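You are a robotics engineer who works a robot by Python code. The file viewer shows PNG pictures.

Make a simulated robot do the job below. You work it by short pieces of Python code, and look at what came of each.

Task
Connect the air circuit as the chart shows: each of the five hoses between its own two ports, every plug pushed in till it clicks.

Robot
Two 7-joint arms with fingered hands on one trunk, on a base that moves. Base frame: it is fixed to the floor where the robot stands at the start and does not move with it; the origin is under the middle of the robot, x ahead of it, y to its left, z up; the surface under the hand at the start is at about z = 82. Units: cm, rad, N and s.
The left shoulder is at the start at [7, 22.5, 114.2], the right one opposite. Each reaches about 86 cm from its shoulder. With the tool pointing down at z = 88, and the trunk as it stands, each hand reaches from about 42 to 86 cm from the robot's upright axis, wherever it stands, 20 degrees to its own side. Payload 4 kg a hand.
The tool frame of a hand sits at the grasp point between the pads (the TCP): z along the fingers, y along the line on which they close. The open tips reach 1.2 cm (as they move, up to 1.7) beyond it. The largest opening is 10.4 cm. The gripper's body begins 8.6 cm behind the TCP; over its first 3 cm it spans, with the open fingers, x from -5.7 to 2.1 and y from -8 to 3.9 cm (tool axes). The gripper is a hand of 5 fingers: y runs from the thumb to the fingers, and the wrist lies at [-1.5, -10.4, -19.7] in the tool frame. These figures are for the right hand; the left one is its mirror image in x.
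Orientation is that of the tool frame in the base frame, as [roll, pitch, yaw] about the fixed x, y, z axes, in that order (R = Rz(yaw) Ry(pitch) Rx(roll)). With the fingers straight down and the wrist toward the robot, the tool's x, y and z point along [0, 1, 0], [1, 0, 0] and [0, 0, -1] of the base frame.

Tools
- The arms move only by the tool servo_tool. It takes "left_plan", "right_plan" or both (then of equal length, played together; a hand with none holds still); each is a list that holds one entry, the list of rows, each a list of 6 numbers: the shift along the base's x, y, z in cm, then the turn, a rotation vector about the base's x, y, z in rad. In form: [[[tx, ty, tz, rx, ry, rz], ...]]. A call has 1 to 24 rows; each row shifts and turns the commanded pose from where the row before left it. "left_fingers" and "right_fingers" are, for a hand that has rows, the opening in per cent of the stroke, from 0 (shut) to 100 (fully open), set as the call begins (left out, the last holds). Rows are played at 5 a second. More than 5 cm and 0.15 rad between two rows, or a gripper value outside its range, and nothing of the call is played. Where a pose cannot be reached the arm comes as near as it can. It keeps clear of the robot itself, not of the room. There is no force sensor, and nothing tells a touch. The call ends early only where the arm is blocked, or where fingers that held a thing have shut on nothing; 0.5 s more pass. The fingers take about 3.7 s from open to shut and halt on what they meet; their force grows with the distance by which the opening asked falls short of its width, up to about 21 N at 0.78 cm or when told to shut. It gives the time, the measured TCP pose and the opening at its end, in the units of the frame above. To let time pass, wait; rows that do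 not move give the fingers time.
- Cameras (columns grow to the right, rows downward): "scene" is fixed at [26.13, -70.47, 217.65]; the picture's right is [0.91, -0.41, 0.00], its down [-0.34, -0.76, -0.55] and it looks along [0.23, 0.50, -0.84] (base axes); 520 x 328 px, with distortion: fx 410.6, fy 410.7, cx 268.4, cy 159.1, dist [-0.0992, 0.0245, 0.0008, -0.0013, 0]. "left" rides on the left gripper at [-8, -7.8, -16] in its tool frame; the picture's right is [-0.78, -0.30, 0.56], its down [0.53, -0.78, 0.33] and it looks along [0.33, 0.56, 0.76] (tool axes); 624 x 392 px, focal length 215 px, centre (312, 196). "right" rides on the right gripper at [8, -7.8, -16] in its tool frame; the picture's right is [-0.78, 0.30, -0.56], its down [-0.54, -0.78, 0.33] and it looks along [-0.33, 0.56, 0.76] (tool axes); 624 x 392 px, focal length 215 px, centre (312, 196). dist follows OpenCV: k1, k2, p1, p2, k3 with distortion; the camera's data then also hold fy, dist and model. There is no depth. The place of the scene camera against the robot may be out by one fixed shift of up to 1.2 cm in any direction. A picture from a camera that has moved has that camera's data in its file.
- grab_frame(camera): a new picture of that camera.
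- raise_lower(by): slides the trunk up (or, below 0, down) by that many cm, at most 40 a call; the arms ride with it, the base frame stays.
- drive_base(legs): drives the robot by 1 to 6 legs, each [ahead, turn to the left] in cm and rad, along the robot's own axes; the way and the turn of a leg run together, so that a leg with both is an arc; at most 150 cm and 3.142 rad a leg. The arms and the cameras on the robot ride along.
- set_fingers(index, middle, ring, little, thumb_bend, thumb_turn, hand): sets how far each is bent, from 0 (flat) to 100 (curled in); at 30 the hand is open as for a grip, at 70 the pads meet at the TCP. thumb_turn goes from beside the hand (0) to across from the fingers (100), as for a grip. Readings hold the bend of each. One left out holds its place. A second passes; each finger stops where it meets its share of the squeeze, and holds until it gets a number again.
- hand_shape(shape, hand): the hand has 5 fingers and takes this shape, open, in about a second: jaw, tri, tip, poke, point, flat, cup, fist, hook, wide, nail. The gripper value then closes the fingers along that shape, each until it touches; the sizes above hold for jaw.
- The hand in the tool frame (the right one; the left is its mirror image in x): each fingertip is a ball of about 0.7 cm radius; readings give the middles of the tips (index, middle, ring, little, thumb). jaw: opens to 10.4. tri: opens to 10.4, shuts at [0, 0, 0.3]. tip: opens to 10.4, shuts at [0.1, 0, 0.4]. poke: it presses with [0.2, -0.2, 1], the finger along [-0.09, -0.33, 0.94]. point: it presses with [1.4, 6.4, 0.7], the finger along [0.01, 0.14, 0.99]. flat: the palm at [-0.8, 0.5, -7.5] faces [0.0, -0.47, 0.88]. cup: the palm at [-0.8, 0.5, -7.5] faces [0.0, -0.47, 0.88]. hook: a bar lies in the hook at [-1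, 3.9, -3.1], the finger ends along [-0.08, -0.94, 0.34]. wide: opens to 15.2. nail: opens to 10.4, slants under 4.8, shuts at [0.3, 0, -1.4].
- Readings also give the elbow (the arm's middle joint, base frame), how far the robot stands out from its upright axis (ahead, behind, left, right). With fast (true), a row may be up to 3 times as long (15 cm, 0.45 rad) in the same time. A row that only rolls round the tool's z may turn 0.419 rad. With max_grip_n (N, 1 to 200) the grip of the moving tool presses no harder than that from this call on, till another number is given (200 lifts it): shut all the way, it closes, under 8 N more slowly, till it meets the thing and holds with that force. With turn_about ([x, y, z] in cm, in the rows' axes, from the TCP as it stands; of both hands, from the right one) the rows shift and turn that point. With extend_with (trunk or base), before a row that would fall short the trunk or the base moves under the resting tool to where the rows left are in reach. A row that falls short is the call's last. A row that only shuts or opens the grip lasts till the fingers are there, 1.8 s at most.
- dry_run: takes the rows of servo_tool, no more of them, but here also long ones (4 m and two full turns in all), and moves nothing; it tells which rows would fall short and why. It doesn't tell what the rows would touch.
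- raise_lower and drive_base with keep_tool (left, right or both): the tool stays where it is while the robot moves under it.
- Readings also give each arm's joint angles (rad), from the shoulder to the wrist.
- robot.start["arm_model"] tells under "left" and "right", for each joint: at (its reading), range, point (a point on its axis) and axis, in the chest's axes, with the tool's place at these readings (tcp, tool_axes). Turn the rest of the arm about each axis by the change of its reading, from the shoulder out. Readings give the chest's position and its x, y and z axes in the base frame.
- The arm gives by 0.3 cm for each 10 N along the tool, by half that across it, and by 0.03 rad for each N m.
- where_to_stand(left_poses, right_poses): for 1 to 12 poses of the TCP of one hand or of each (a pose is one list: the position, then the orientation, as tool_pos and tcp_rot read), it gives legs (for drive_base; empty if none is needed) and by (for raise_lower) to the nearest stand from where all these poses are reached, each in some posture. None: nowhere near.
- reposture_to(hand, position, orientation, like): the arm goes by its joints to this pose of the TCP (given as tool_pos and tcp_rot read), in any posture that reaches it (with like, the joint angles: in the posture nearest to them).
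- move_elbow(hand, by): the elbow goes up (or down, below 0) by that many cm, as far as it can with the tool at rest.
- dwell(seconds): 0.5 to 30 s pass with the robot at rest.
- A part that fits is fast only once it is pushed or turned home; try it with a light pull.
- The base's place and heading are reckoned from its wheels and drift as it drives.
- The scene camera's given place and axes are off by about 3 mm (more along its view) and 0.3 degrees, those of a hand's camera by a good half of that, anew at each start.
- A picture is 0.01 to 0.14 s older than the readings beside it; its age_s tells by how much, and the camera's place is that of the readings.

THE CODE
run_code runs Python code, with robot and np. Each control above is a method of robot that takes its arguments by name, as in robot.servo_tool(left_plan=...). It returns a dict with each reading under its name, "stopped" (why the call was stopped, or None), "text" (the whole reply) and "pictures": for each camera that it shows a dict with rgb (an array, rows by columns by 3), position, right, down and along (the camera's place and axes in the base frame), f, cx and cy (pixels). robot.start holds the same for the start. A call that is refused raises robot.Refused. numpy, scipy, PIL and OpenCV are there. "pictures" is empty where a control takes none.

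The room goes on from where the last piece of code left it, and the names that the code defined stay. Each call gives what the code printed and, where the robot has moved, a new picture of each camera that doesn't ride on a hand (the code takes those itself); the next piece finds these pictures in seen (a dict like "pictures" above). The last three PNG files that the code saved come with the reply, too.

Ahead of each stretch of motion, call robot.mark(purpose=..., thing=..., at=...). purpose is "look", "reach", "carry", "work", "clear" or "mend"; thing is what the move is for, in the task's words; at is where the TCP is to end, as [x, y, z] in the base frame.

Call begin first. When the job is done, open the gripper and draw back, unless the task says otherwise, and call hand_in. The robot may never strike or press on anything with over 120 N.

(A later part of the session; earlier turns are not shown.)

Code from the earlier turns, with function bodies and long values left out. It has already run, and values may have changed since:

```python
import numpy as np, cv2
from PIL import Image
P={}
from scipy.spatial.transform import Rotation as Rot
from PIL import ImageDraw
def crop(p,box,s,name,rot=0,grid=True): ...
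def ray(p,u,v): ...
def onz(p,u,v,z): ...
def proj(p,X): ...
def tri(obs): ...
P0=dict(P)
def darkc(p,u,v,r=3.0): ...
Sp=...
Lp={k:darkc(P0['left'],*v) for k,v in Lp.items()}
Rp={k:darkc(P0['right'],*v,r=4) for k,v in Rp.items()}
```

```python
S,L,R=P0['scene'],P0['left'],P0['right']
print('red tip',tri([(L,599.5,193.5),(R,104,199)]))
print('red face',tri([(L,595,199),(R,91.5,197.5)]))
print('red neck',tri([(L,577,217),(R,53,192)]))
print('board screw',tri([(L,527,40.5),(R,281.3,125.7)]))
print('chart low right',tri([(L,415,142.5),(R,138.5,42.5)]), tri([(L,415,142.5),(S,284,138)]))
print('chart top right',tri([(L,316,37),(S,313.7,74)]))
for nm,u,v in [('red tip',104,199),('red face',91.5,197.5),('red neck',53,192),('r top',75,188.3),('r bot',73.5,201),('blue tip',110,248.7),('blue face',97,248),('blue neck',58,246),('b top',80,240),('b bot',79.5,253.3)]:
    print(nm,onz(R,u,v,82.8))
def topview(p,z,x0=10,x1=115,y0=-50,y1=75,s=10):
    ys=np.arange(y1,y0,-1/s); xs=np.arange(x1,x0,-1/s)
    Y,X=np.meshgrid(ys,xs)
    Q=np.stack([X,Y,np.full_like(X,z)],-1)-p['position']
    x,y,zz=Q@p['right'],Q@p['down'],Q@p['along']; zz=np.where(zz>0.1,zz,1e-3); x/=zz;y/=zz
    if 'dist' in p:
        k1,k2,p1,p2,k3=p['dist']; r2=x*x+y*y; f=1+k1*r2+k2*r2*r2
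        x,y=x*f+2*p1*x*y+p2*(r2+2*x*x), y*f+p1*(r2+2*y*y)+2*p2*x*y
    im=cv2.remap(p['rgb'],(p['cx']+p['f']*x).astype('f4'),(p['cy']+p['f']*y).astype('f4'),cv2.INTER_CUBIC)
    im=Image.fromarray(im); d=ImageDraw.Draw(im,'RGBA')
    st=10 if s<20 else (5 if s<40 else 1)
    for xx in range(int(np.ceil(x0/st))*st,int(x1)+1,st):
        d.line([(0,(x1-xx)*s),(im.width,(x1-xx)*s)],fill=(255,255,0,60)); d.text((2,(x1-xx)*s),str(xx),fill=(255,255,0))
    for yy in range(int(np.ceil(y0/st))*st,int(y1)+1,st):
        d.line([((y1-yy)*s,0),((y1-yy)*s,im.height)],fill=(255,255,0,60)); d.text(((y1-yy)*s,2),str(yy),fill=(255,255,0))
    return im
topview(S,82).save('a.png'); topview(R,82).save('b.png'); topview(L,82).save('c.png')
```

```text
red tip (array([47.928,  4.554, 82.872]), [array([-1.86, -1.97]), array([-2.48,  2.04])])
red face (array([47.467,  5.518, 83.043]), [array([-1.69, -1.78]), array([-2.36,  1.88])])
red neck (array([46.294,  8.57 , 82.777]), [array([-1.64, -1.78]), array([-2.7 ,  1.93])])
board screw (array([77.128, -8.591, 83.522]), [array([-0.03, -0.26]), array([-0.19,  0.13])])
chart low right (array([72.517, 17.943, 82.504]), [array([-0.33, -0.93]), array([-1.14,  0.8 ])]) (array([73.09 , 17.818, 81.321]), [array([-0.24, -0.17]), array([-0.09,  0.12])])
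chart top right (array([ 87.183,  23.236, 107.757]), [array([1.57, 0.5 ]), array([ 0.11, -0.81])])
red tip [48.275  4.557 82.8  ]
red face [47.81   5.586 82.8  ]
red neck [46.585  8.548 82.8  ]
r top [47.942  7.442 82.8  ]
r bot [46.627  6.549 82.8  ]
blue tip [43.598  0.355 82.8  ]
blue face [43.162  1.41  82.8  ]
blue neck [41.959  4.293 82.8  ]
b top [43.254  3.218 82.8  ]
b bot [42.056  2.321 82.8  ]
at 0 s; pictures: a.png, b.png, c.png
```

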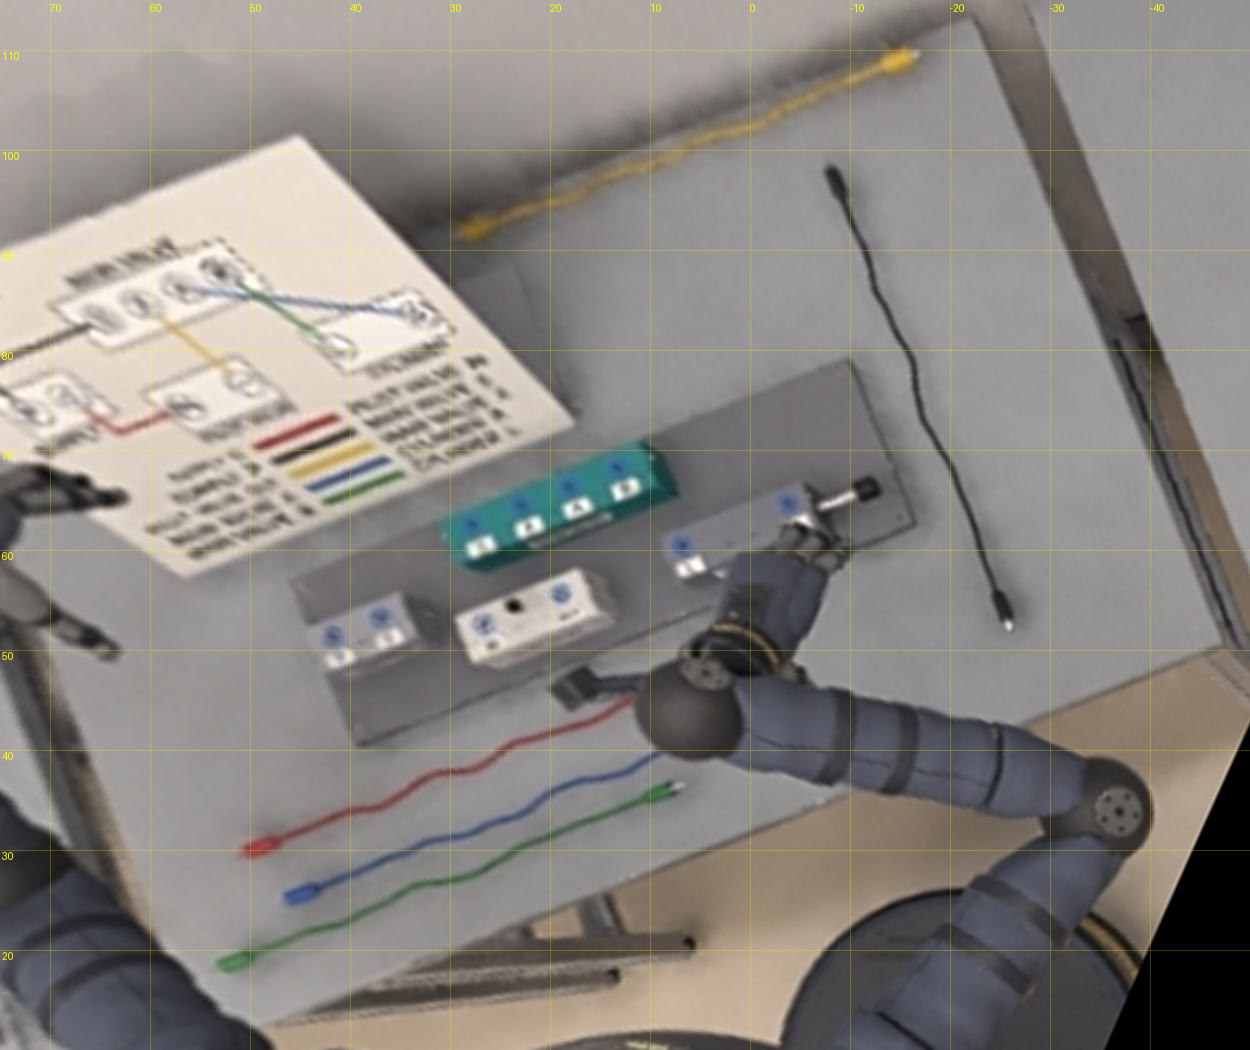

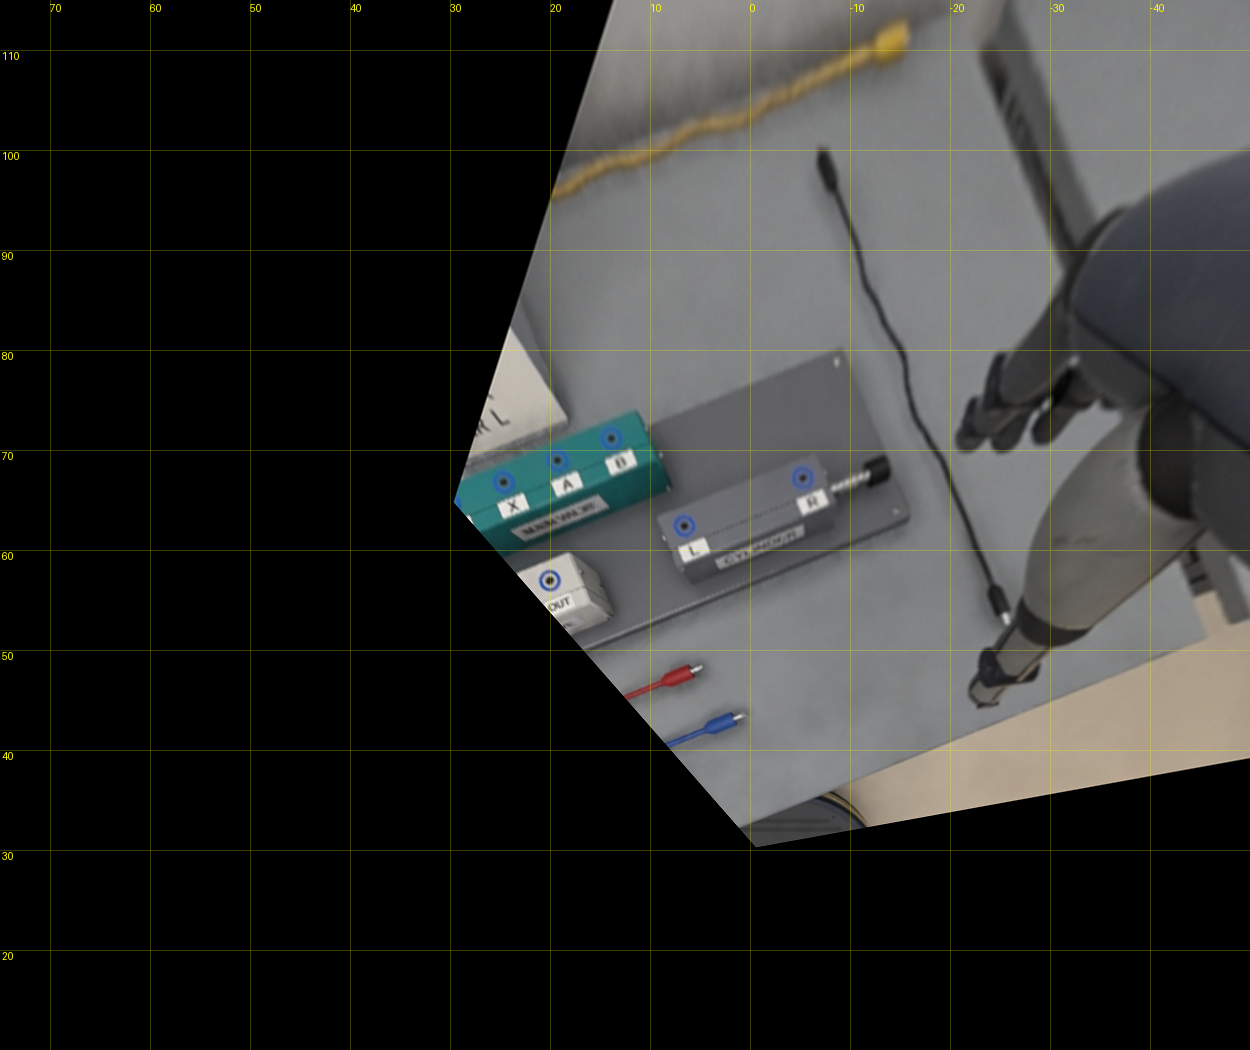

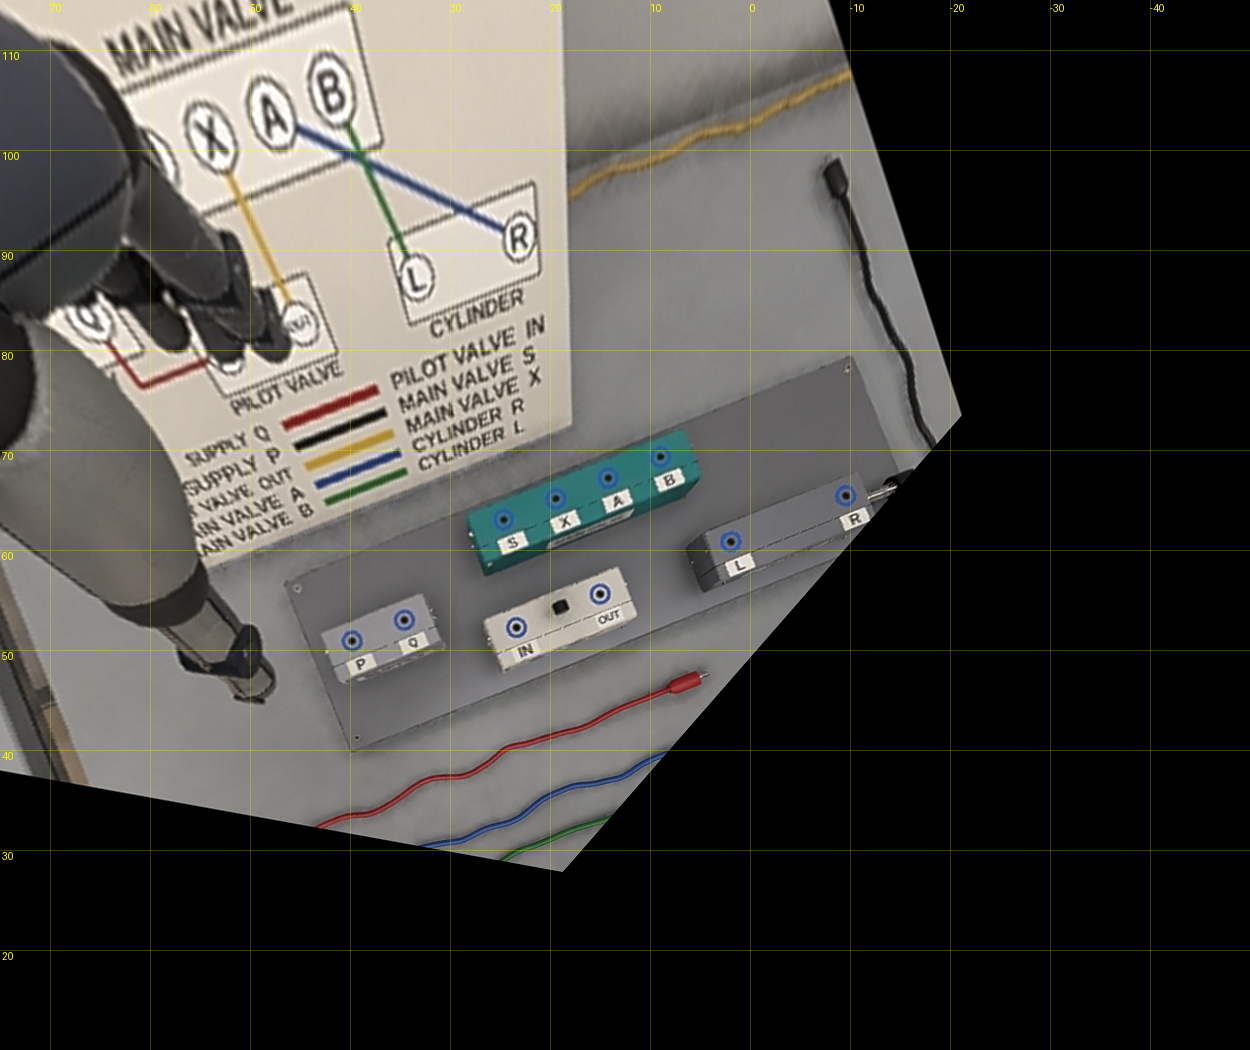

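```python
robot.mark(purpose="reach",thing="hose plugs",at=[47,7,83])
r=robot.hand_shape(shape='tip',hand='right')
r=robot.hand_shape(shape='tip',hand='left')
print(r['text'])
def grab(c):
    r=robot.grab_frame(camera=c); p=r['pictures'][c]; p['rd']={k:v for k,v in r.items() if k not in('pictures',)}; return p
pl,pr=grab('left'),grab('right')
print(pl['rd'])
crop(pl,(200,130,400,350),5,'a.png');crop(pr,(230,130,430,350),5,'b.png')
crop(grab('scene'),(0,100,320,328),4,'c.png')
```

```text
time_s: 1.8
left_tool_pos: [50.4, 34.39, 112.94]
left_tcp_rot: [3.141, 0.002, 1.571]
left_gripper_width: 9.86
left_shape: tip
left_bend: [31.0, 90.0, 93.0, 92.0, 30.0, 97.0]
left_fingertips: [[-0.01, 5.86, 0.24], [0.91, -0.45, -4.28], [2.47, -0.64, -5.29], [3.73, -0.88, -5.51], [0.12, -5.86, 0.19]]
left_joint angles: [1.148, 0.906, -0.298, 1.915, 1.086, -2.009, 0.503]
left_elbow: [26.65, 48.4, 107.49]
right_tool_pos: [49.17, -14.35, 101.69]
right_tcp_rot: [3.141, 0.001, 1.571]
right_gripper_width: 9.82
right_shape: tip
right_bend: [31.0, 93.0, 95.0, 96.0, 30.0, 97.0]
right_fingertips: [[-0.03, 5.76, 0.19], [-0.92, -0.4, -4.78], [-2.52, -0.69, -5.47], [-3.63, -0.78, -6.05], [-0.03, -5.93, 0.17]]
right_joint angles: [1.077, 0.574, -0.723, 2.178, 0.794, -2.011, 1.007]
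right_elbow: [32.94, -39.0, 102.25]
trunk travel left (down, up): [-63.7, 30.3]
robot x, y, heading: [0.23, 0.21, -0.002]
stands out: [57.1, 27.0, 56.1, 47.0]
chest position: [0.04, -0.05, 114.23]
chest axes: [[1.0, 0.0, -0.0001], [0.0, 1.0, -0.0001], [0.0001, 0.0001, 1.0]]
{'stopped': None, 'text': 'taken', 'taken': ''}
at 2 s; pictures: scene, a.png, b.png, c.png
```

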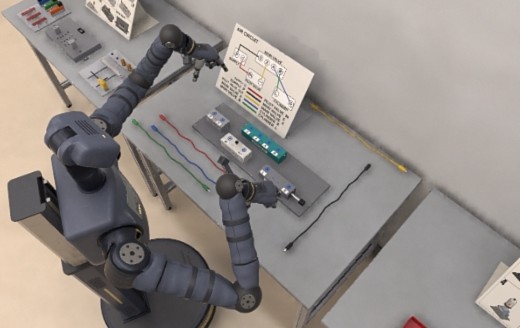

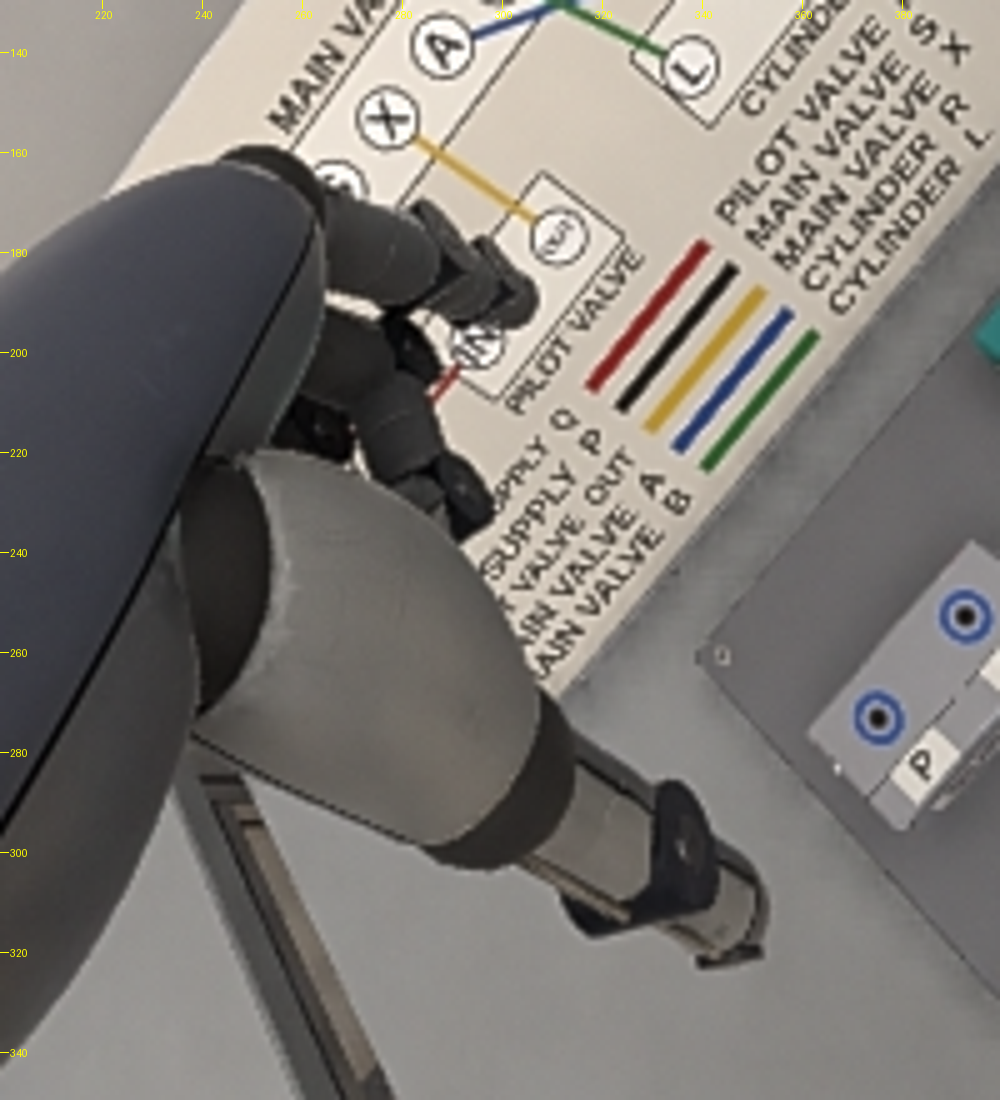

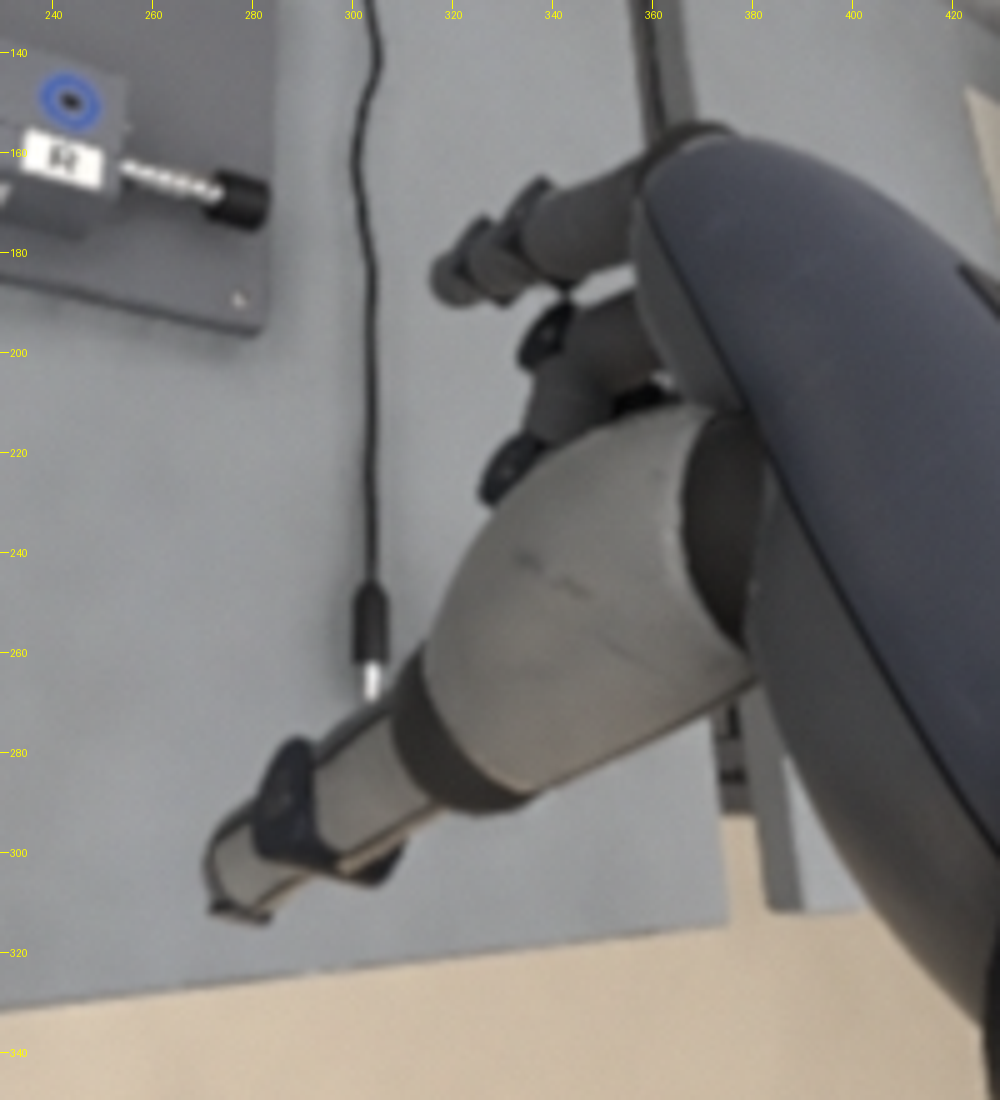

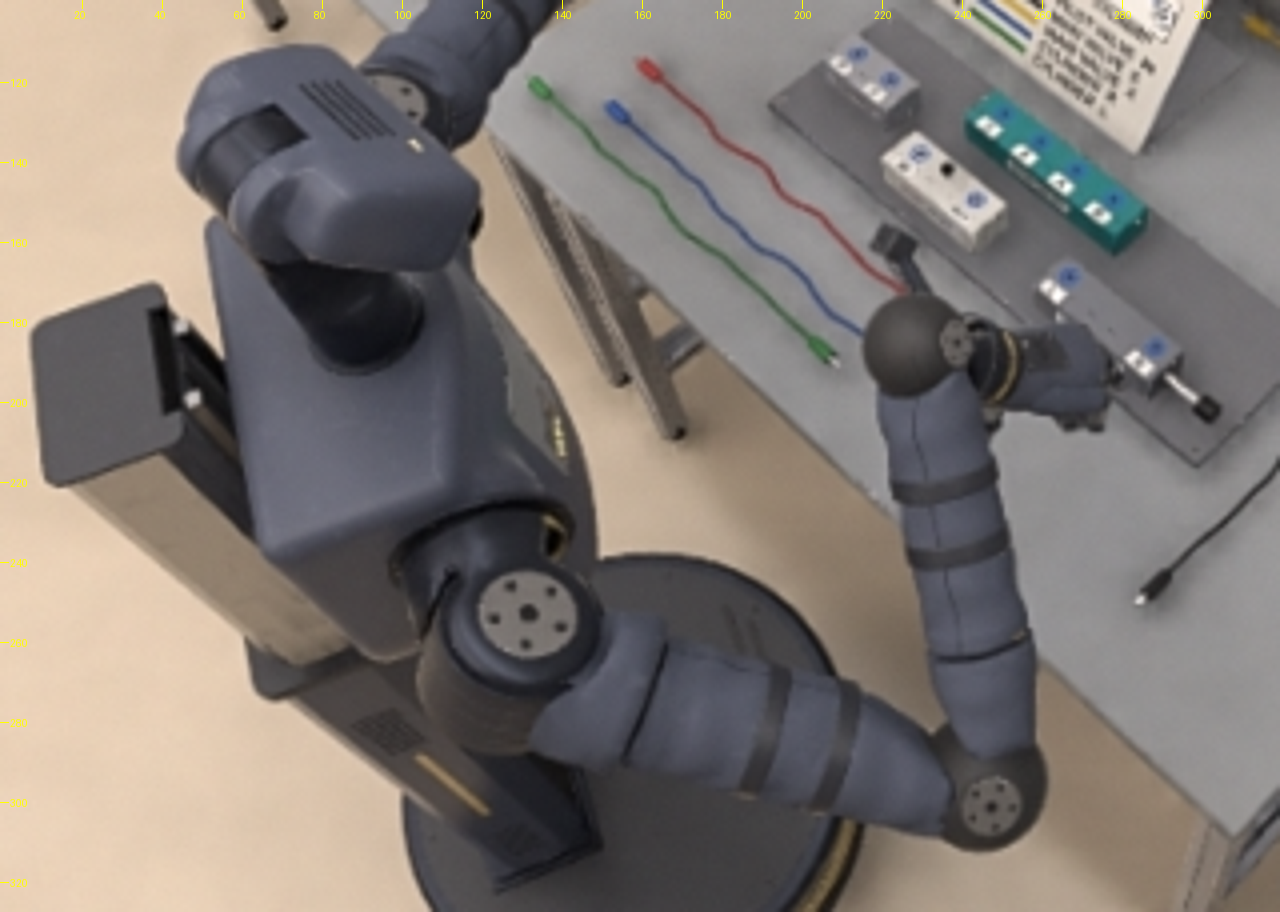

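```python
from scipy.optimize import least_squares
AM=robot.start['arm_model']
def rv(v): return Rot.from_rotvec(v).as_matrix()
def Rz(a): return rv([0,0,a])
def rod(a,t):
    K=np.array([[0,-a[2],a[1]],[a[2],0,-a[0]],[-a[1],a[0],0]]); return np.eye(3)+np.sin(t)*K+(1-np.cos(t))*K@K
AMn={h:{k:np.array(v,float) for k,v in AM[h].items()} for h in AM}
def fk(h,q):
    m=AMn[h]; Rm=np.eye(3); t=np.zeros(3); pts=[];axs=[]
    for i in range(7):
        a=m['axis'][i]/np.linalg.norm(m['axis'][i]); p=m['point'][i]
        pts.append(Rm@p+t); axs.append(Rm@a)
        Ri=rod(a,q[i]-m['at'][i]); t=Rm@(p-Ri@p)+t; Rm=Rm@Ri
    return Rm@m['tcp']+t, Rm@m['tool_axes'].T, np.array(pts),np.array(axs)
def ik(h,p,Rt,q0,it=60,marg=0.03):
    m=AMn[h]; lo,hi=m['range'][:,0]+marg,m['range'][:,1]-marg; q=np.clip(np.array(q0,float),lo,hi)
    for k in range(it):
        pp,RR,pts,axs=fk(h,q)
        e=np.r_[(p-pp)/30,Rot.from_matrix(Rt@RR.T).as_rotvec()]
        if np.linalg.norm(e)<1e-3: break
        J=np.vstack([np.cross(axs,pp-pts).T/30,axs.T])
        for _ in range(3):
            dq=J.T@np.linalg.solve(J@J.T+1e-3*np.eye(6),e)
            bad=((q<=lo+1e-6)&(dq<0))|((q>=hi-1e-6)&(dq>0))
            if not bad.any(): break
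            J[:,bad]=0
        s=max(1,np.abs(dq).max()/0.3); q=np.clip(q+dq/s,lo,hi)
    return q,np.linalg.norm(e)
TA=np.radians(20.7); U=Rz(TA)[:,0]; V=Rz(TA)[:,1]; Z=np.array([0,0,1.])
def W(u,v,z): return u*U+v*V+z*Z
def T(p): return Rz(-TA)@np.array(p,float)
R0=np.array([[0,1,0],[1,0,0],[0,0,-1.]]).T
def ori(h,yaw,tilt):
    # yaw (deg, table frame) of tool y from +u; tilt>0: index side down (pick), <0: little side down (insert)
    s=1 if h=='right' else -1
    return Rz(TA+np.radians(yaw))@R0@rv([0,-s*np.radians(tilt),0])
print(T(ori('right',0,45)[:,2]),T(ori('left',0,45)[:,2]))
def tochest(st,p,Rt):
    u,v,hd,z=st; C=Rz(TA+np.radians(hd)); return C.T@(p-W(u,v,z)),C.T@Rt
rng=np.random.default_rng(0)
def sols(h,st,p,Rt,n=12):
    pc,Rc=tochest(st,p,Rt); out=[]; m=AMn[h]
    for k in range(n):
        q0=m['at']+rng.normal(0,.5,7)*(k>0); q0[5]=-abs(q0[5])*0.7
        q,e=ik(h,pc,Rc,q0)
        if e<2e-3:
            mg=np.minimum(q-m['range'][:,0],m['range'][:,1]-q).min(); out.append((mg,q,fk(h,q)[2][3]+[0,0,st[3]]))
    out.sort(key=lambda a:-a[0]); return out
tests=[('left',46,35,82.8,0,47),('left',36,41,82.8,0,47),('right',46.5,-10,82.8,0,47),('right',40.8,-12.5,82.8,0,47),('right',36.3,-4,82.8,0,47),
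('left',60.5,13,89,20,-43),('right',56.5,4,89,-45,-43),('left',66,-8.3,89,0,-43),('right',57,-27,89,0,-43),('right',66,-13.3,89,0,-43),('left',57,-16.5,89,20,-43)]
for st in [(0.3,0.1,-20.7,114.2),(0.3,0.1,0,114.2),(0.3,0.1,0,126),(-5,3,0,120)]:
    print(st)
    for h,u,v,z,yaw,tl in tests:
        s=sols(h,st,W(u,v,z),ori(h,yaw,tl))
        print(' ',h,u,v,len(s),(round(s[0][0],2),s[0][1].round(2),s[0][2].round(0)) if s else None)
# base disc, torso
for z in (15,25,30):
    print(z,[onz(S,u,v,z)[:2].round(1) for u,v in [(100.5,302),(165,238),(200,255),(216,298),(208,325),(108,326)]], onz(R,148,385,z)[:2].round(1), onz(R,135,347,z)[:2].round(1))
```

```text
[-0.    -0.707 -0.707] [ 0.     0.707 -0.707]
(0.3, 0.1, -20.7, 114.2)
  left 46 35 12 (np.float64(0.11), array([-0.43,  1.36, -0.22,  2.4 ,  0.06, -1.78,  1.  ]), array([  6.,  55., 107.]))
  left 36 41 0 None
  right 46.5 -10 11 (np.float64(0.11), array([ 1.52, -0.3 , -2.06,  1.54,  0.81, -1.79,  1.3 ]), array([ 38., -11., 112.]))
  right 40.8 -12.5 12 (np.float64(0.15), array([ 1.58, -0.25, -2.12,  1.79,  0.88, -1.86,  1.5 ]), array([ 39., -13., 114.]))
  right 36.3 -4 1 (np.float64(0.04), array([ 0.21, -0.34, -1.27,  1.68, -0.99, -1.97,  0.17]), array([ 14., -10.,  85.]))
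  left 60.5 13 12 (np.float64(0.34), array([ 0.01,  0.4 ,  0.32,  2.17,  0.54, -1.31,  0.96]), array([ 9., 36., 84.]))
  right 56.5 4 12 (np.float64(0.25), array([ 0.95, -0.15, -1.35,  1.56,  0.05, -1.46,  2.17]), array([ 34., -16.,  96.]))
  left 66 -8.3 11 (np.float64(0.77), array([ 0.51,  0.41, -0.31,  1.74,  0.56, -1.14,  1.03]), array([24., 35., 89.]))
  right 57 -27 12 (np.float64(1.03), array([ 1.13,  0.63, -1.22,  1.36,  1.73, -0.74,  0.34]), array([ 32., -40., 103.]))
  right 66 -13.3 12 (np.float64(0.6), array([ 1.24,  0.19, -1.34,  1.  ,  1.64, -0.66,  0.46]), array([ 38., -27., 104.]))
  left 57 -16.5 11 (np.float64(0.55), array([ 0.47,  0.19, -0.62,  1.96, -0.12, -1.45,  1.63]), array([23., 27., 86.]))
(0.3, 0.1, 0, 114.2)
  left 46 35 11 (np.float64(0.31), array([ 0.1 ,  0.51, -0.38,  2.19, -0.42, -1.69,  0.05]), array([12., 38., 85.]))
  left 36 41 12 (np.float64(0.06), array([-0.35,  0.15,  0.15,  2.46, -0.44, -1.35, -0.39]), array([-2., 28., 83.]))
  right 46.5 -10 12 (np.float64(0.25), array([ 1.76, -0.07, -2.31,  1.83,  1.12, -1.71,  1.7 ]), array([ 39., -19., 119.]))
  right 40.8 -12.5 12 (np.float64(0.1), array([ 1.65,  0.04, -2.23,  2.04,  1.04, -1.91,  1.81]), array([ 40., -22., 116.]))
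  right 36.3 -4 11 (np.float64(0.11), array([ 1.69, -0.29, -2.2 ,  1.9 ,  1.3 , -1.89,  1.94]), array([ 38., -12., 117.]))
  left 60.5 13 12 (np.float64(0.6), array([ 0.49,  0.56, -0.48,  1.91,  0.54, -1.11,  1.27]), array([22., 39., 90.]))
  right 56.5 4 12 (np.float64(0.4), array([ 0.54,  0.03, -0.86,  1.88, -0.31, -1.61,  1.84]), array([ 25., -22.,  87.]))
  left 66 -8.3 11 (np.float64(0.68), array([ 1.05,  0.28, -1.13,  1.36,  0.8 , -0.79,  1.27]), array([35., 30., 99.]))
  right 57 -27 12 (np.float64(0.81), array([ 0.35,  0.72, -0.05,  1.7 ,  1.29, -1.18,  0.4 ]), array([ 17., -44.,  92.]))
  right 66 -13.3 12 (np.float64(1.03), array([ 0.85,  0.68, -0.8 ,  1.48,  1.22, -0.83,  0.73]), array([ 28., -42.,  98.]))
  left 57 -16.5 10 (np.float64(0.5), array([ 1.05,  0.09, -1.35,  1.63,  0.22, -1.26,  2.1 ]), array([36., 24., 98.]))
(0.3, 0.1, 0, 126)
  left 46 35 12 (np.float64(0.6), array([-0.07,  0.36, -0.33,  1.91, -0.61, -1.34,  0.18]), array([ 7., 34., 95.]))
  left 36 41 12 (np.float64(0.38), array([-0.46,  0.41, -0.08,  2.14, -0.59, -1.16,  0.17]), array([-5., 35., 98.]))
  right 46.5 -10 12 (np.float64(0.24), array([ 1.35, -0.02, -2.28,  1.57,  0.79, -1.77,  1.63]), array([ 39., -20., 117.]))
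  right 40.8 -12.5 12 (np.float64(0.1), array([ 1.3 ,  0.05, -2.28,  1.77,  0.73, -1.9 ,  1.75]), array([ 38., -23., 116.]))
  right 36.3 -4 12 (np.float64(0.12), array([ 1.32, -0.28, -2.35,  1.64,  1.01, -1.89,  1.89]), array([ 37., -12., 117.]))
  left 60.5 13 12 (np.float64(0.81), array([ 0.32,  0.48, -0.48,  1.71,  0.44, -0.82,  1.15]), array([18., 37., 98.]))
  right 56.5 4 12 (np.float64(0.6), array([ 0.6 ,  0.2 , -1.18,  1.67, -0.26, -1.4 ,  2.26]), array([ 26., -27., 100.]))
  left 66 -8.3 12 (np.float64(0.62), array([ 0.93,  0.22, -1.23,  1.13,  0.77, -0.52,  1.21]), array([ 34.,  28., 107.]))
  right 57 -27 12 (np.float64(1.02), array([ 0.42,  0.95, -0.63,  1.5 ,  1.66, -0.62,  0.17]), array([ 17., -49., 108.]))
  right 66 -13.3 12 (np.float64(1.11), array([ 1.03,  0.71, -1.41,  1.26,  1.62, -0.34,  0.54]), array([ 30., -42., 113.]))
  left 57 -16.5 12 (np.float64(0.45), array([ 0.74,  0.05, -1.26,  1.42, -0.05, -1.03,  2.02]), array([ 30.,  22., 102.]))
(-5, 3, 0, 120)
  left 46 35 12 (np.float64(0.5), array([ 0.16,  0.33, -0.41,  1.89, -0.55, -1.51,  0.08]), array([14., 32., 89.]))
  left 36 41 12 (np.float64(0.32), array([-0.06,  0.78, -0.49,  2.2 , -0.36, -1.59,  0.4 ]), array([ 7., 45., 96.]))
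  right 46.5 -10 11 (np.float64(0.3), array([ 1.51,  0.08, -2.25,  1.63,  0.83, -1.7 ,  1.5 ]), array([ 40., -24., 117.]))
  right 40.8 -12.5 12 (np.float64(0.13), array([ 0.29,  0.16, -0.88,  1.85, -0.71, -1.88,  0.31]), array([ 18., -26.,  89.]))
  right 36.3 -4 12 (np.float64(0.17), array([ 1.53, -0.16, -2.29,  1.76,  1.05, -1.83,  1.8 ]), array([ 39., -16., 117.]))
  left 60.5 13 12 (np.float64(0.9), array([ 0.67,  0.55, -0.79,  1.61,  0.51, -0.85,  1.4 ]), array([26., 39., 98.]))
  right 56.5 4 11 (np.float64(0.61), array([ 0.73,  0.24, -1.07,  1.68, -0.1 , -1.4 ,  2.13]), array([ 29., -29.,  96.]))
  left 66 -8.3 12 (np.float64(0.49), array([ 1.17,  0.09, -1.38,  0.88,  1.08, -0.49,  1.1 ]), array([ 38.,  24., 107.]))
  right 57 -27 12 (np.float64(1.18), array([ 0.61,  0.89, -0.58,  1.33,  1.66, -0.83,  0.15]), array([ 21., -48., 103.]))
  right 66 -13.3 12 (np.float64(0.99), array([ 0.95,  0.58, -0.93,  1.08,  1.52, -0.7 ,  0.35]), array([ 31., -39., 104.]))
  left 57 -16.5 12 (np.float64(0.37), array([ 1.06, -0.03, -1.43,  1.25,  0.21, -1.  ,  2.12]), array([ 36.,  19., 104.]))
15 [array([-28.6,   8.3]), array([10.7, 27.8]), array([24.5, 11.4]), array([ 24.3, -12.6]), array([ 16.3, -23. ]), array([-27.9,  -4.5])] [ 16.8 -21.3] [ 24.9 -11.5]
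25 [array([-25.9,   4.4]), array([11.4, 23. ]), array([24.6,  7.4]), array([ 24.4, -15.4]), array([ 16.8, -25.3]), array([-25.2,  -7.7])] [ 19.2 -19.8] [ 26.5 -11. ]
30 [array([-24.6,   2.4]), array([11.8, 20.5]), array([24.7,  5.4]), array([ 24.5, -16.9]), array([ 17. , -26.5]), array([-23.9,  -9.3])] [ 20.4 -19.1] [ 27.3 -10.8]
at 2 s; pictures: none, as the robot has not moved
```

```python
tests=[('left',46,35,82.8,0,50),('left',36,41,82.8,0,50),('right',46.5,-10,82.8,0,50),('right',40.8,-12.5,82.8,0,50),('right',36.3,-4,82.8,0,50),
('left',60.5,13,89,0,-40),('right',56.5,4,89,-70,-40),('left',66,-8.3,89,0,-40),('right',57,-27,89,0,-40),('right',66,-13.3,89,0,-40),('left',57,-16.5,89,20,-40),('left',66,-13.3,89,60,-40)]
for st in [(0.3,0.1,8,122),(0.3,0.1,15,122),(0.3,0.1,22,122),(-5,2,12,122)]:
    print(st)
    for h,u,v,z,yaw,tl in tests:
        s=sols(h,st,W(u,v,z),ori(h,yaw,tl))
        print(' ',h,u,v,len(s),(round(s[0][0],2),s[0][1].round(2),s[0][2].round(0), 'maxq6',round(min(a[1][5] for a in s),2)) if s else None)
```

```text
(0.3, 0.1, 8, 122)
  left 46 35 12 (np.float64(0.58), array([ 0.1 ,  0.32, -0.5 ,  1.9 , -0.62, -1.43,  0.08]), array([12., 32., 91.]), 'maxq6', np.float64(-1.71))
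  left 36 41 11 (np.float64(0.34), array([-0.32,  0.18, -0.09,  2.17, -0.63, -1.13, -0.19]), array([-1., 28., 91.]), 'maxq6', np.float64(-1.71))
  right 46.5 -10 12 (np.float64(0.17), array([ 0.17,  0.02, -0.74,  1.75, -0.93, -1.83,  0.28]), array([ 14., -22.,  90.]), 'maxq6', np.float64(-1.97))
  right 40.8 -12.5 12 (np.float64(0.12), array([ 1.48,  0.07, -2.4 ,  1.94,  0.99, -1.88,  1.94]), array([ 40., -23., 118.]), 'maxq6', np.float64(-1.98))
  right 36.3 -4 12 (np.float64(0.07), array([ 1.44, -0.2 , -2.33,  1.79,  1.18, -1.93,  2.  ]), array([ 39., -14., 116.]), 'maxq6', np.float64(-1.97))
  left 60.5 13 11 (np.float64(1.03), array([ 1.  ,  0.64, -1.29,  1.49,  1.18, -0.55,  0.88]), array([ 31.,  41., 107.]), 'maxq6', np.float64(-1.23))
  right 56.5 4 12 (np.float64(0.26), array([ 0.35, -0.14, -0.71,  1.65, -0.78, -1.72,  2.09]), array([ 19., -16.,  92.]), 'maxq6', np.float64(-1.95))
  left 66 -8.3 12 (np.float64(0.44), array([ 1.08,  0.04, -1.35,  1.03,  0.89, -0.58,  1.16]), array([ 36.,  22., 107.]), 'maxq6', np.float64(-0.92))
  right 57 -27 12 (np.float64(0.81), array([ 0.85,  1.38, -1.33,  1.7 ,  2.05, -0.28,  0.15]), array([ 13., -55., 117.]), 'maxq6', np.float64(-1.37))
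  right 66 -13.3 12 (np.float64(1.0), array([ 0.51,  0.69, -0.47,  1.51,  1.08, -0.83,  0.61]), array([ 21., -43., 100.]), 'maxq6', np.float64(-1.29))
  left 57 -16.5 10 (np.float64(0.31), array([ 0.99, -0.09, -1.49,  1.35,  0.18, -1.07,  2.09]), array([ 34.,  17., 104.]), 'maxq6', np.float64(-1.1))
  left 66 -13.3 0 None
(0.3, 0.1, 15, 122)
  left 46 35 12 (np.float64(0.58), array([ 0.24,  0.29, -0.67,  1.81, -0.59, -1.43,  0.1 ]), array([16., 31., 91.]), 'maxq6', np.float64(-1.66))
  left 36 41 11 (np.float64(0.41), array([-0.23,  0.06, -0.14,  2.1 , -0.65, -1.07, -0.33]), array([ 1., 24., 89.]), 'maxq6', np.float64(-1.67))
  right 46.5 -10 12 (np.float64(0.11), array([ 1.44,  0.24, -2.29,  1.84,  0.9 , -1.9 ,  1.79]), array([ 39., -29., 116.]), 'maxq6', np.float64(-1.97))
  right 40.8 -12.5 12 (np.float64(0.08), array([ 1.46,  0.2 , -2.4 ,  2.02,  0.99, -1.92,  2.03]), array([ 39., -28., 117.]), 'maxq6', np.float64(-1.97))
  right 36.3 -4 12 (np.float64(0.13), array([ 1.48, -0.15, -2.39,  1.87,  1.28, -1.87,  2.13]), array([ 39., -16., 118.]), 'maxq6', np.float64(-1.98))
  left 60.5 13 12 (np.float64(0.86), array([ 1.08,  0.46, -1.39,  1.35,  1.29, -0.53,  0.78]), array([ 34.,  35., 108.]), 'maxq6', np.float64(-1.22))
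  right 56.5 4 10 (np.float64(0.28), array([ 0.27, -0.1 , -0.58,  1.76, -0.84, -1.72,  2.04]), array([ 17., -18.,  91.]), 'maxq6', np.float64(-1.97))
  left 66 -8.3 11 (np.float64(0.24), array([ 1.12, -0.16, -1.4 ,  0.82,  1.07, -0.53,  0.96]), array([ 36.,  15., 108.]), 'maxq6', np.float64(-0.81))
  right 57 -27 12 (np.float64(0.76), array([-0.22,  0.78,  0.37,  1.76,  1.36, -0.99,  0.26]), array([  4., -46.,  99.]), 'maxq6', np.float64(-1.67))
  right 66 -13.3 12 (np.float64(0.9), array([ 0.3 ,  0.79, -0.25,  1.61,  1.08, -0.84,  0.63]), array([ 16., -45., 100.]), 'maxq6', np.float64(-1.23))
  left 57 -16.5 11 (np.float64(0.14), array([ 0.84, -0.26, -1.34,  1.22,  0.09, -1.02,  1.85]), array([ 31.,  12., 102.]), 'maxq6', np.float64(-1.02))
  left 66 -13.3 0 None
(0.3, 0.1, 22, 122)
  left 46 35 11 (np.float64(0.55), array([ 0.42,  0.28, -0.91,  1.71, -0.49, -1.46,  0.2 ]), array([21., 30., 93.]), 'maxq6', np.float64(-1.61))
  left 36 41 12 (np.float64(0.49), array([-0.11,  0.12, -0.32,  2.02, -0.64, -1.12, -0.28]), array([ 5., 26., 89.]), 'maxq6', np.float64(-1.62))
  right 46.5 -10 12 (np.float64(0.15), array([ 1.51,  0.3 , -2.42,  1.93,  1.  , -1.83,  1.95]), array([ 39., -31., 119.]), 'maxq6', np.float64(-1.98))
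  right 40.8 -12.5 12 (np.float64(0.1), array([ 1.47,  0.29, -2.46,  2.09,  1.03, -1.91,  2.15]), array([ 39., -31., 117.]), 'maxq6', np.float64(-1.97))
  right 36.3 -4 12 (np.float64(0.1), array([ 1.46, -0.02, -2.38,  1.94,  1.28, -1.91,  2.22]), array([ 40., -21., 117.]), 'maxq6', np.float64(-1.98))
  left 60.5 13 12 (np.float64(0.63), array([ 0.97,  0.23, -1.16,  1.2 ,  1.25, -0.7 ,  0.56]), array([ 34.,  28., 104.]), 'maxq6', np.float64(-1.1))
  right 56.5 4 8 (np.float64(0.26), array([ 0.2 , -0.05, -0.47,  1.87, -0.86, -1.74,  2.02]), array([ 15., -20.,  90.]), 'maxq6', np.float64(-1.97))
  left 66 -8.3 0 None
  right 57 -27 12 (np.float64(0.72), array([ 0.68,  1.73, -1.44,  1.8 ,  0.43,  0.2 ,  1.9 ]), array([  5., -55., 125.]), 'maxq6', np.float64(-1.43))
  right 66 -13.3 12 (np.float64(0.82), array([ 0.09,  1.04, -0.21,  1.69,  1.18, -0.64,  0.76]), array([ 10., -51., 105.]), 'maxq6', np.float64(-1.5))
  left 57 -16.5 0 None
  left 66 -13.3 0 None
(-5, 2, 12, 122)
  left 46 35 12 (np.float64(0.6), array([ 0.32,  0.2 , -0.63,  1.66, -0.61, -1.41,  0.1 ]), array([19., 28., 92.]), 'maxq6', np.float64(-1.63))
  left 36 41 11 (np.float64(0.44), array([ 0.35,  0.72, -0.96,  1.99, -0.34, -1.57,  0.47]), array([17., 43., 98.]), 'maxq6', np.float64(-1.64))
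  right 46.5 -10 12 (np.float64(0.21), array([ 1.45,  0.27, -2.27,  1.71,  0.82, -1.8 ,  1.61]), array([ 39., -30., 117.]), 'maxq6', np.float64(-1.97))
  right 40.8 -12.5 12 (np.float64(0.09), array([ 1.42,  0.33, -2.28,  1.91,  0.78, -1.92,  1.74]), array([ 38., -32., 116.]), 'maxq6', np.float64(-1.98))
  right 36.3 -4 12 (np.float64(0.13), array([ 1.48, -0.03, -2.35,  1.8 ,  1.11, -1.87,  1.93]), array([ 40., -20., 118.]), 'maxq6', np.float64(-1.98))
  left 60.5 13 12 (np.float64(0.77), array([ 1.17,  0.37, -1.47,  1.13,  1.5 , -0.48,  0.64]), array([ 36.,  33., 110.]), 'maxq6', np.float64(-1.13))
  right 56.5 4 12 (np.float64(0.3), array([ 0.45, -0.  , -0.65,  1.61, -0.62, -1.71,  2.13]), array([ 23., -21.,  93.]), 'maxq6', np.float64(-1.88))
  left 66 -8.3 0 None
  right 57 -27 12 (np.float64(1.01), array([ 0.09,  0.96, -0.02,  1.5 ,  1.53, -0.86,  0.19]), array([ 11., -49., 103.]), 'maxq6', np.float64(-1.47))
  right 66 -13.3 12 (np.float64(1.21), array([ 0.65,  0.81, -0.62,  1.31,  1.32, -0.72,  0.49]), array([ 22., -46., 104.]), 'maxq6', np.float64(-1.4))
  left 57 -16.5 11 (np.float64(0.08), array([ 1.08, -0.32, -1.53,  0.94,  0.31, -0.84,  2.  ]), array([ 34.,  10., 108.]), 'maxq6', np.float64(-0.89))
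  left 66 -13.3 0 None
at 2 s; pictures: none, as the robot has not moved
```

```python
ST={}
def upd(r):
    for k,v in r.items():
        if k not in ('pictures',): ST[k]=v
    return r
upd(r)
def pose(h): return np.array(ST[h+'_tool_pos'],float),Rot.from_euler('xyz',ST[h+'_tcp_rot']).as_matrix()
def row(p0,Ra,p1,Rb): return [float(x) for x in np.r_[p1-p0,Rot.from_matrix(Rb@Ra.T).as_rotvec()]]
def dry(seq,st=None):
    # seq: {hand:[(p,R),...]}; st: hypothetical stand
    kw={}
    cp=np.array(ST['chest position']); C=np.array(ST['chest axes']).T
    for h,l in seq.items():
        p,Rm=pose(h); rows=[]
        for p1,R1 in l:
            if st is not None:
                a,b=tochest(st,p1,R1); p1,R1=cp+C@a,C@b
            rows.append(row(p,Rm,p1,R1)); p,Rm=p1,R1
        kw[h+'_plan']=[rows]
    try: return robot.dry_run(**kw)['text']
    except robot.Refused as e: return 'REFUSED '+str(e)
def PS(h,u,v,z,yaw,tl): return (W(u,v,z),ori(h,yaw,tl))
for st in [(0.1,0,0,124)]:
  for (ul,vl,ur,vr) in [(46,35,46.5,-10),(40.5,33,40.8,-12.5),(36,41,36.3,-4)]:
    print(dry({'left':[PS('left',ul,vl,90,0,50),PS('left',ul,vl,82.8,0,50),PS('left',ul,vl-3,92,0,30),PS('left',60.5,13,93,0,-40),PS('left',60.5,13,89,0,-40)],
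           'right':[PS('right',ur,vr,90,0,50),PS('right',ur,vr,82.8,0,50),PS('right',ur,vr+3,92,0,30),PS('right',56,-8,95,0,-40),PS('right',56,-8,95,0,-40)]},st))
```

```text
every row is in reach
left fingertips at the last pose, as now bent (base frame): [[66.2, 12.9, 79.1], [60.0, 16.5, 82.0], [59.7, 18.3, 81.7], [59.5, 19.4, 81.1], [54.5, 12.9, 79.1]]
right fingertips at the last pose, as now bent (base frame): [[61.8, -7.9, 85.1], [55.6, -11.7, 88.2], [55.3, -13.5, 87.8], [55.2, -14.8, 87.5], [50.0, -7.9, 85.1]]
every row is in reach
left fingertips at the last pose, as now bent (base frame): [[66.2, 12.9, 79.1], [60.0, 16.5, 82.0], [59.7, 18.3, 81.7], [59.5, 19.4, 81.1], [54.5, 12.9, 79.1]]
right fingertips at the last pose, as now bent (base frame): [[61.8, -7.9, 85.1], [55.6, -11.7, 88.2], [55.3, -13.5, 87.8], [55.2, -14.8, 87.5], [50.0, -7.9, 85.1]]
every row is in reach
left fingertips at the last pose, as now bent (base frame): [[66.2, 12.9, 79.1], [60.0, 16.5, 82.0], [59.7, 18.3, 81.7], [59.5, 19.4, 81.1], [54.5, 12.9, 79.1]]
right fingertips at the last pose, as now bent (base frame): [[61.8, -7.9, 85.1], [55.6, -11.7, 88.2], [55.3, -13.5, 87.8], [55.2, -14.8, 87.5], [50.0, -7.9, 85.1]]
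at 2 s; pictures: scene
```

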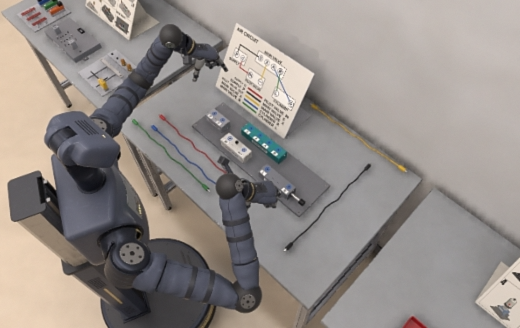

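```python
robot.mark(purpose="reach",thing="red hose",at=[47.2,7.0,83])
r=upd(robot.drive_base(legs=[[0,0.363]]))
print(r['stopped'],r['robot x, y, heading'])
PICS=[]
def snap(tag,cams=('left','right','scene')):
    out={}
    for c in cams:
        p=robot.grab_frame(camera=c)['pictures'][c]; p['cam']=c; p['tag']=tag; p['st']=dict(ST); p['base']=BASE
        out[c]=p; PICS.append(p)
    return out
BASE=1
Pa=snap('turned')
r=upd(robot.raise_lower(by=10))
print(r['text'])
Pb=snap('raised')
def show(P,s=2):
    for c,p in P.items():
        if c=='scene': crop(p,(90,40,430,290),4,'s.png')
        else: crop(p,(0,0,624,392),s,c[0]+'.png',grid=False)
show(Pb)
```

```text
None [-0.06, 0.14, 0.361]
time_s: 5.5
left_tool_pos: [35.04, 49.93, 122.94]
left_tcp_rot: [-3.14, -0.001, 1.93]
left_gripper_width: 9.83
left_shape: tip
left_bend: [31.0, 93.0, 95.0, 96.0, 30.0, 97.0]
left_fingertips: [[-0.01, 5.86, 0.24], [0.92, -0.36, -4.75], [2.49, -0.67, -5.53], [3.72, -0.86, -6.22], [0.05, -6.06, 0.2]]
left_joint angles: [1.147, 0.908, -0.298, 1.915, 1.086, -2.009, 0.503]
left_elbow: [8.3, 54.35, 116.99]
right_tool_pos: [51.12, 3.92, 111.64]
right_tcp_rot: [3.141, 0.001, 1.93]
right_gripper_width: 9.82
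right_shape: tip
right_bend: [31.0, 93.0, 95.0, 96.0, 30.0, 97.0]
right_fingertips: [[-0.03, 5.76, 0.19], [-0.92, -0.4, -4.78], [-2.52, -0.69, -5.47], [-3.63, -0.78, -6.05], [-0.03, -5.93, 0.17]]
right_joint angles: [1.077, 0.572, -0.721, 2.176, 0.794, -2.011, 1.005]
right_elbow: [44.36, -25.18, 111.97]
trunk travel left (down, up): [-73.7, 20.3]
robot x, y, heading: [-0.06, 0.14, 0.361]
stands out: [57.1, 27.0, 56.2, 47.0]
chest position: [0.03, 0.04, 124.09]
chest axes: [[0.9363, 0.3513, -0.0004], [-0.3513, 0.9363, -0.0001], [0.0004, 0.0003, 1.0]]
at 5 s; pictures: scene, l.png, r.png, s.png
```

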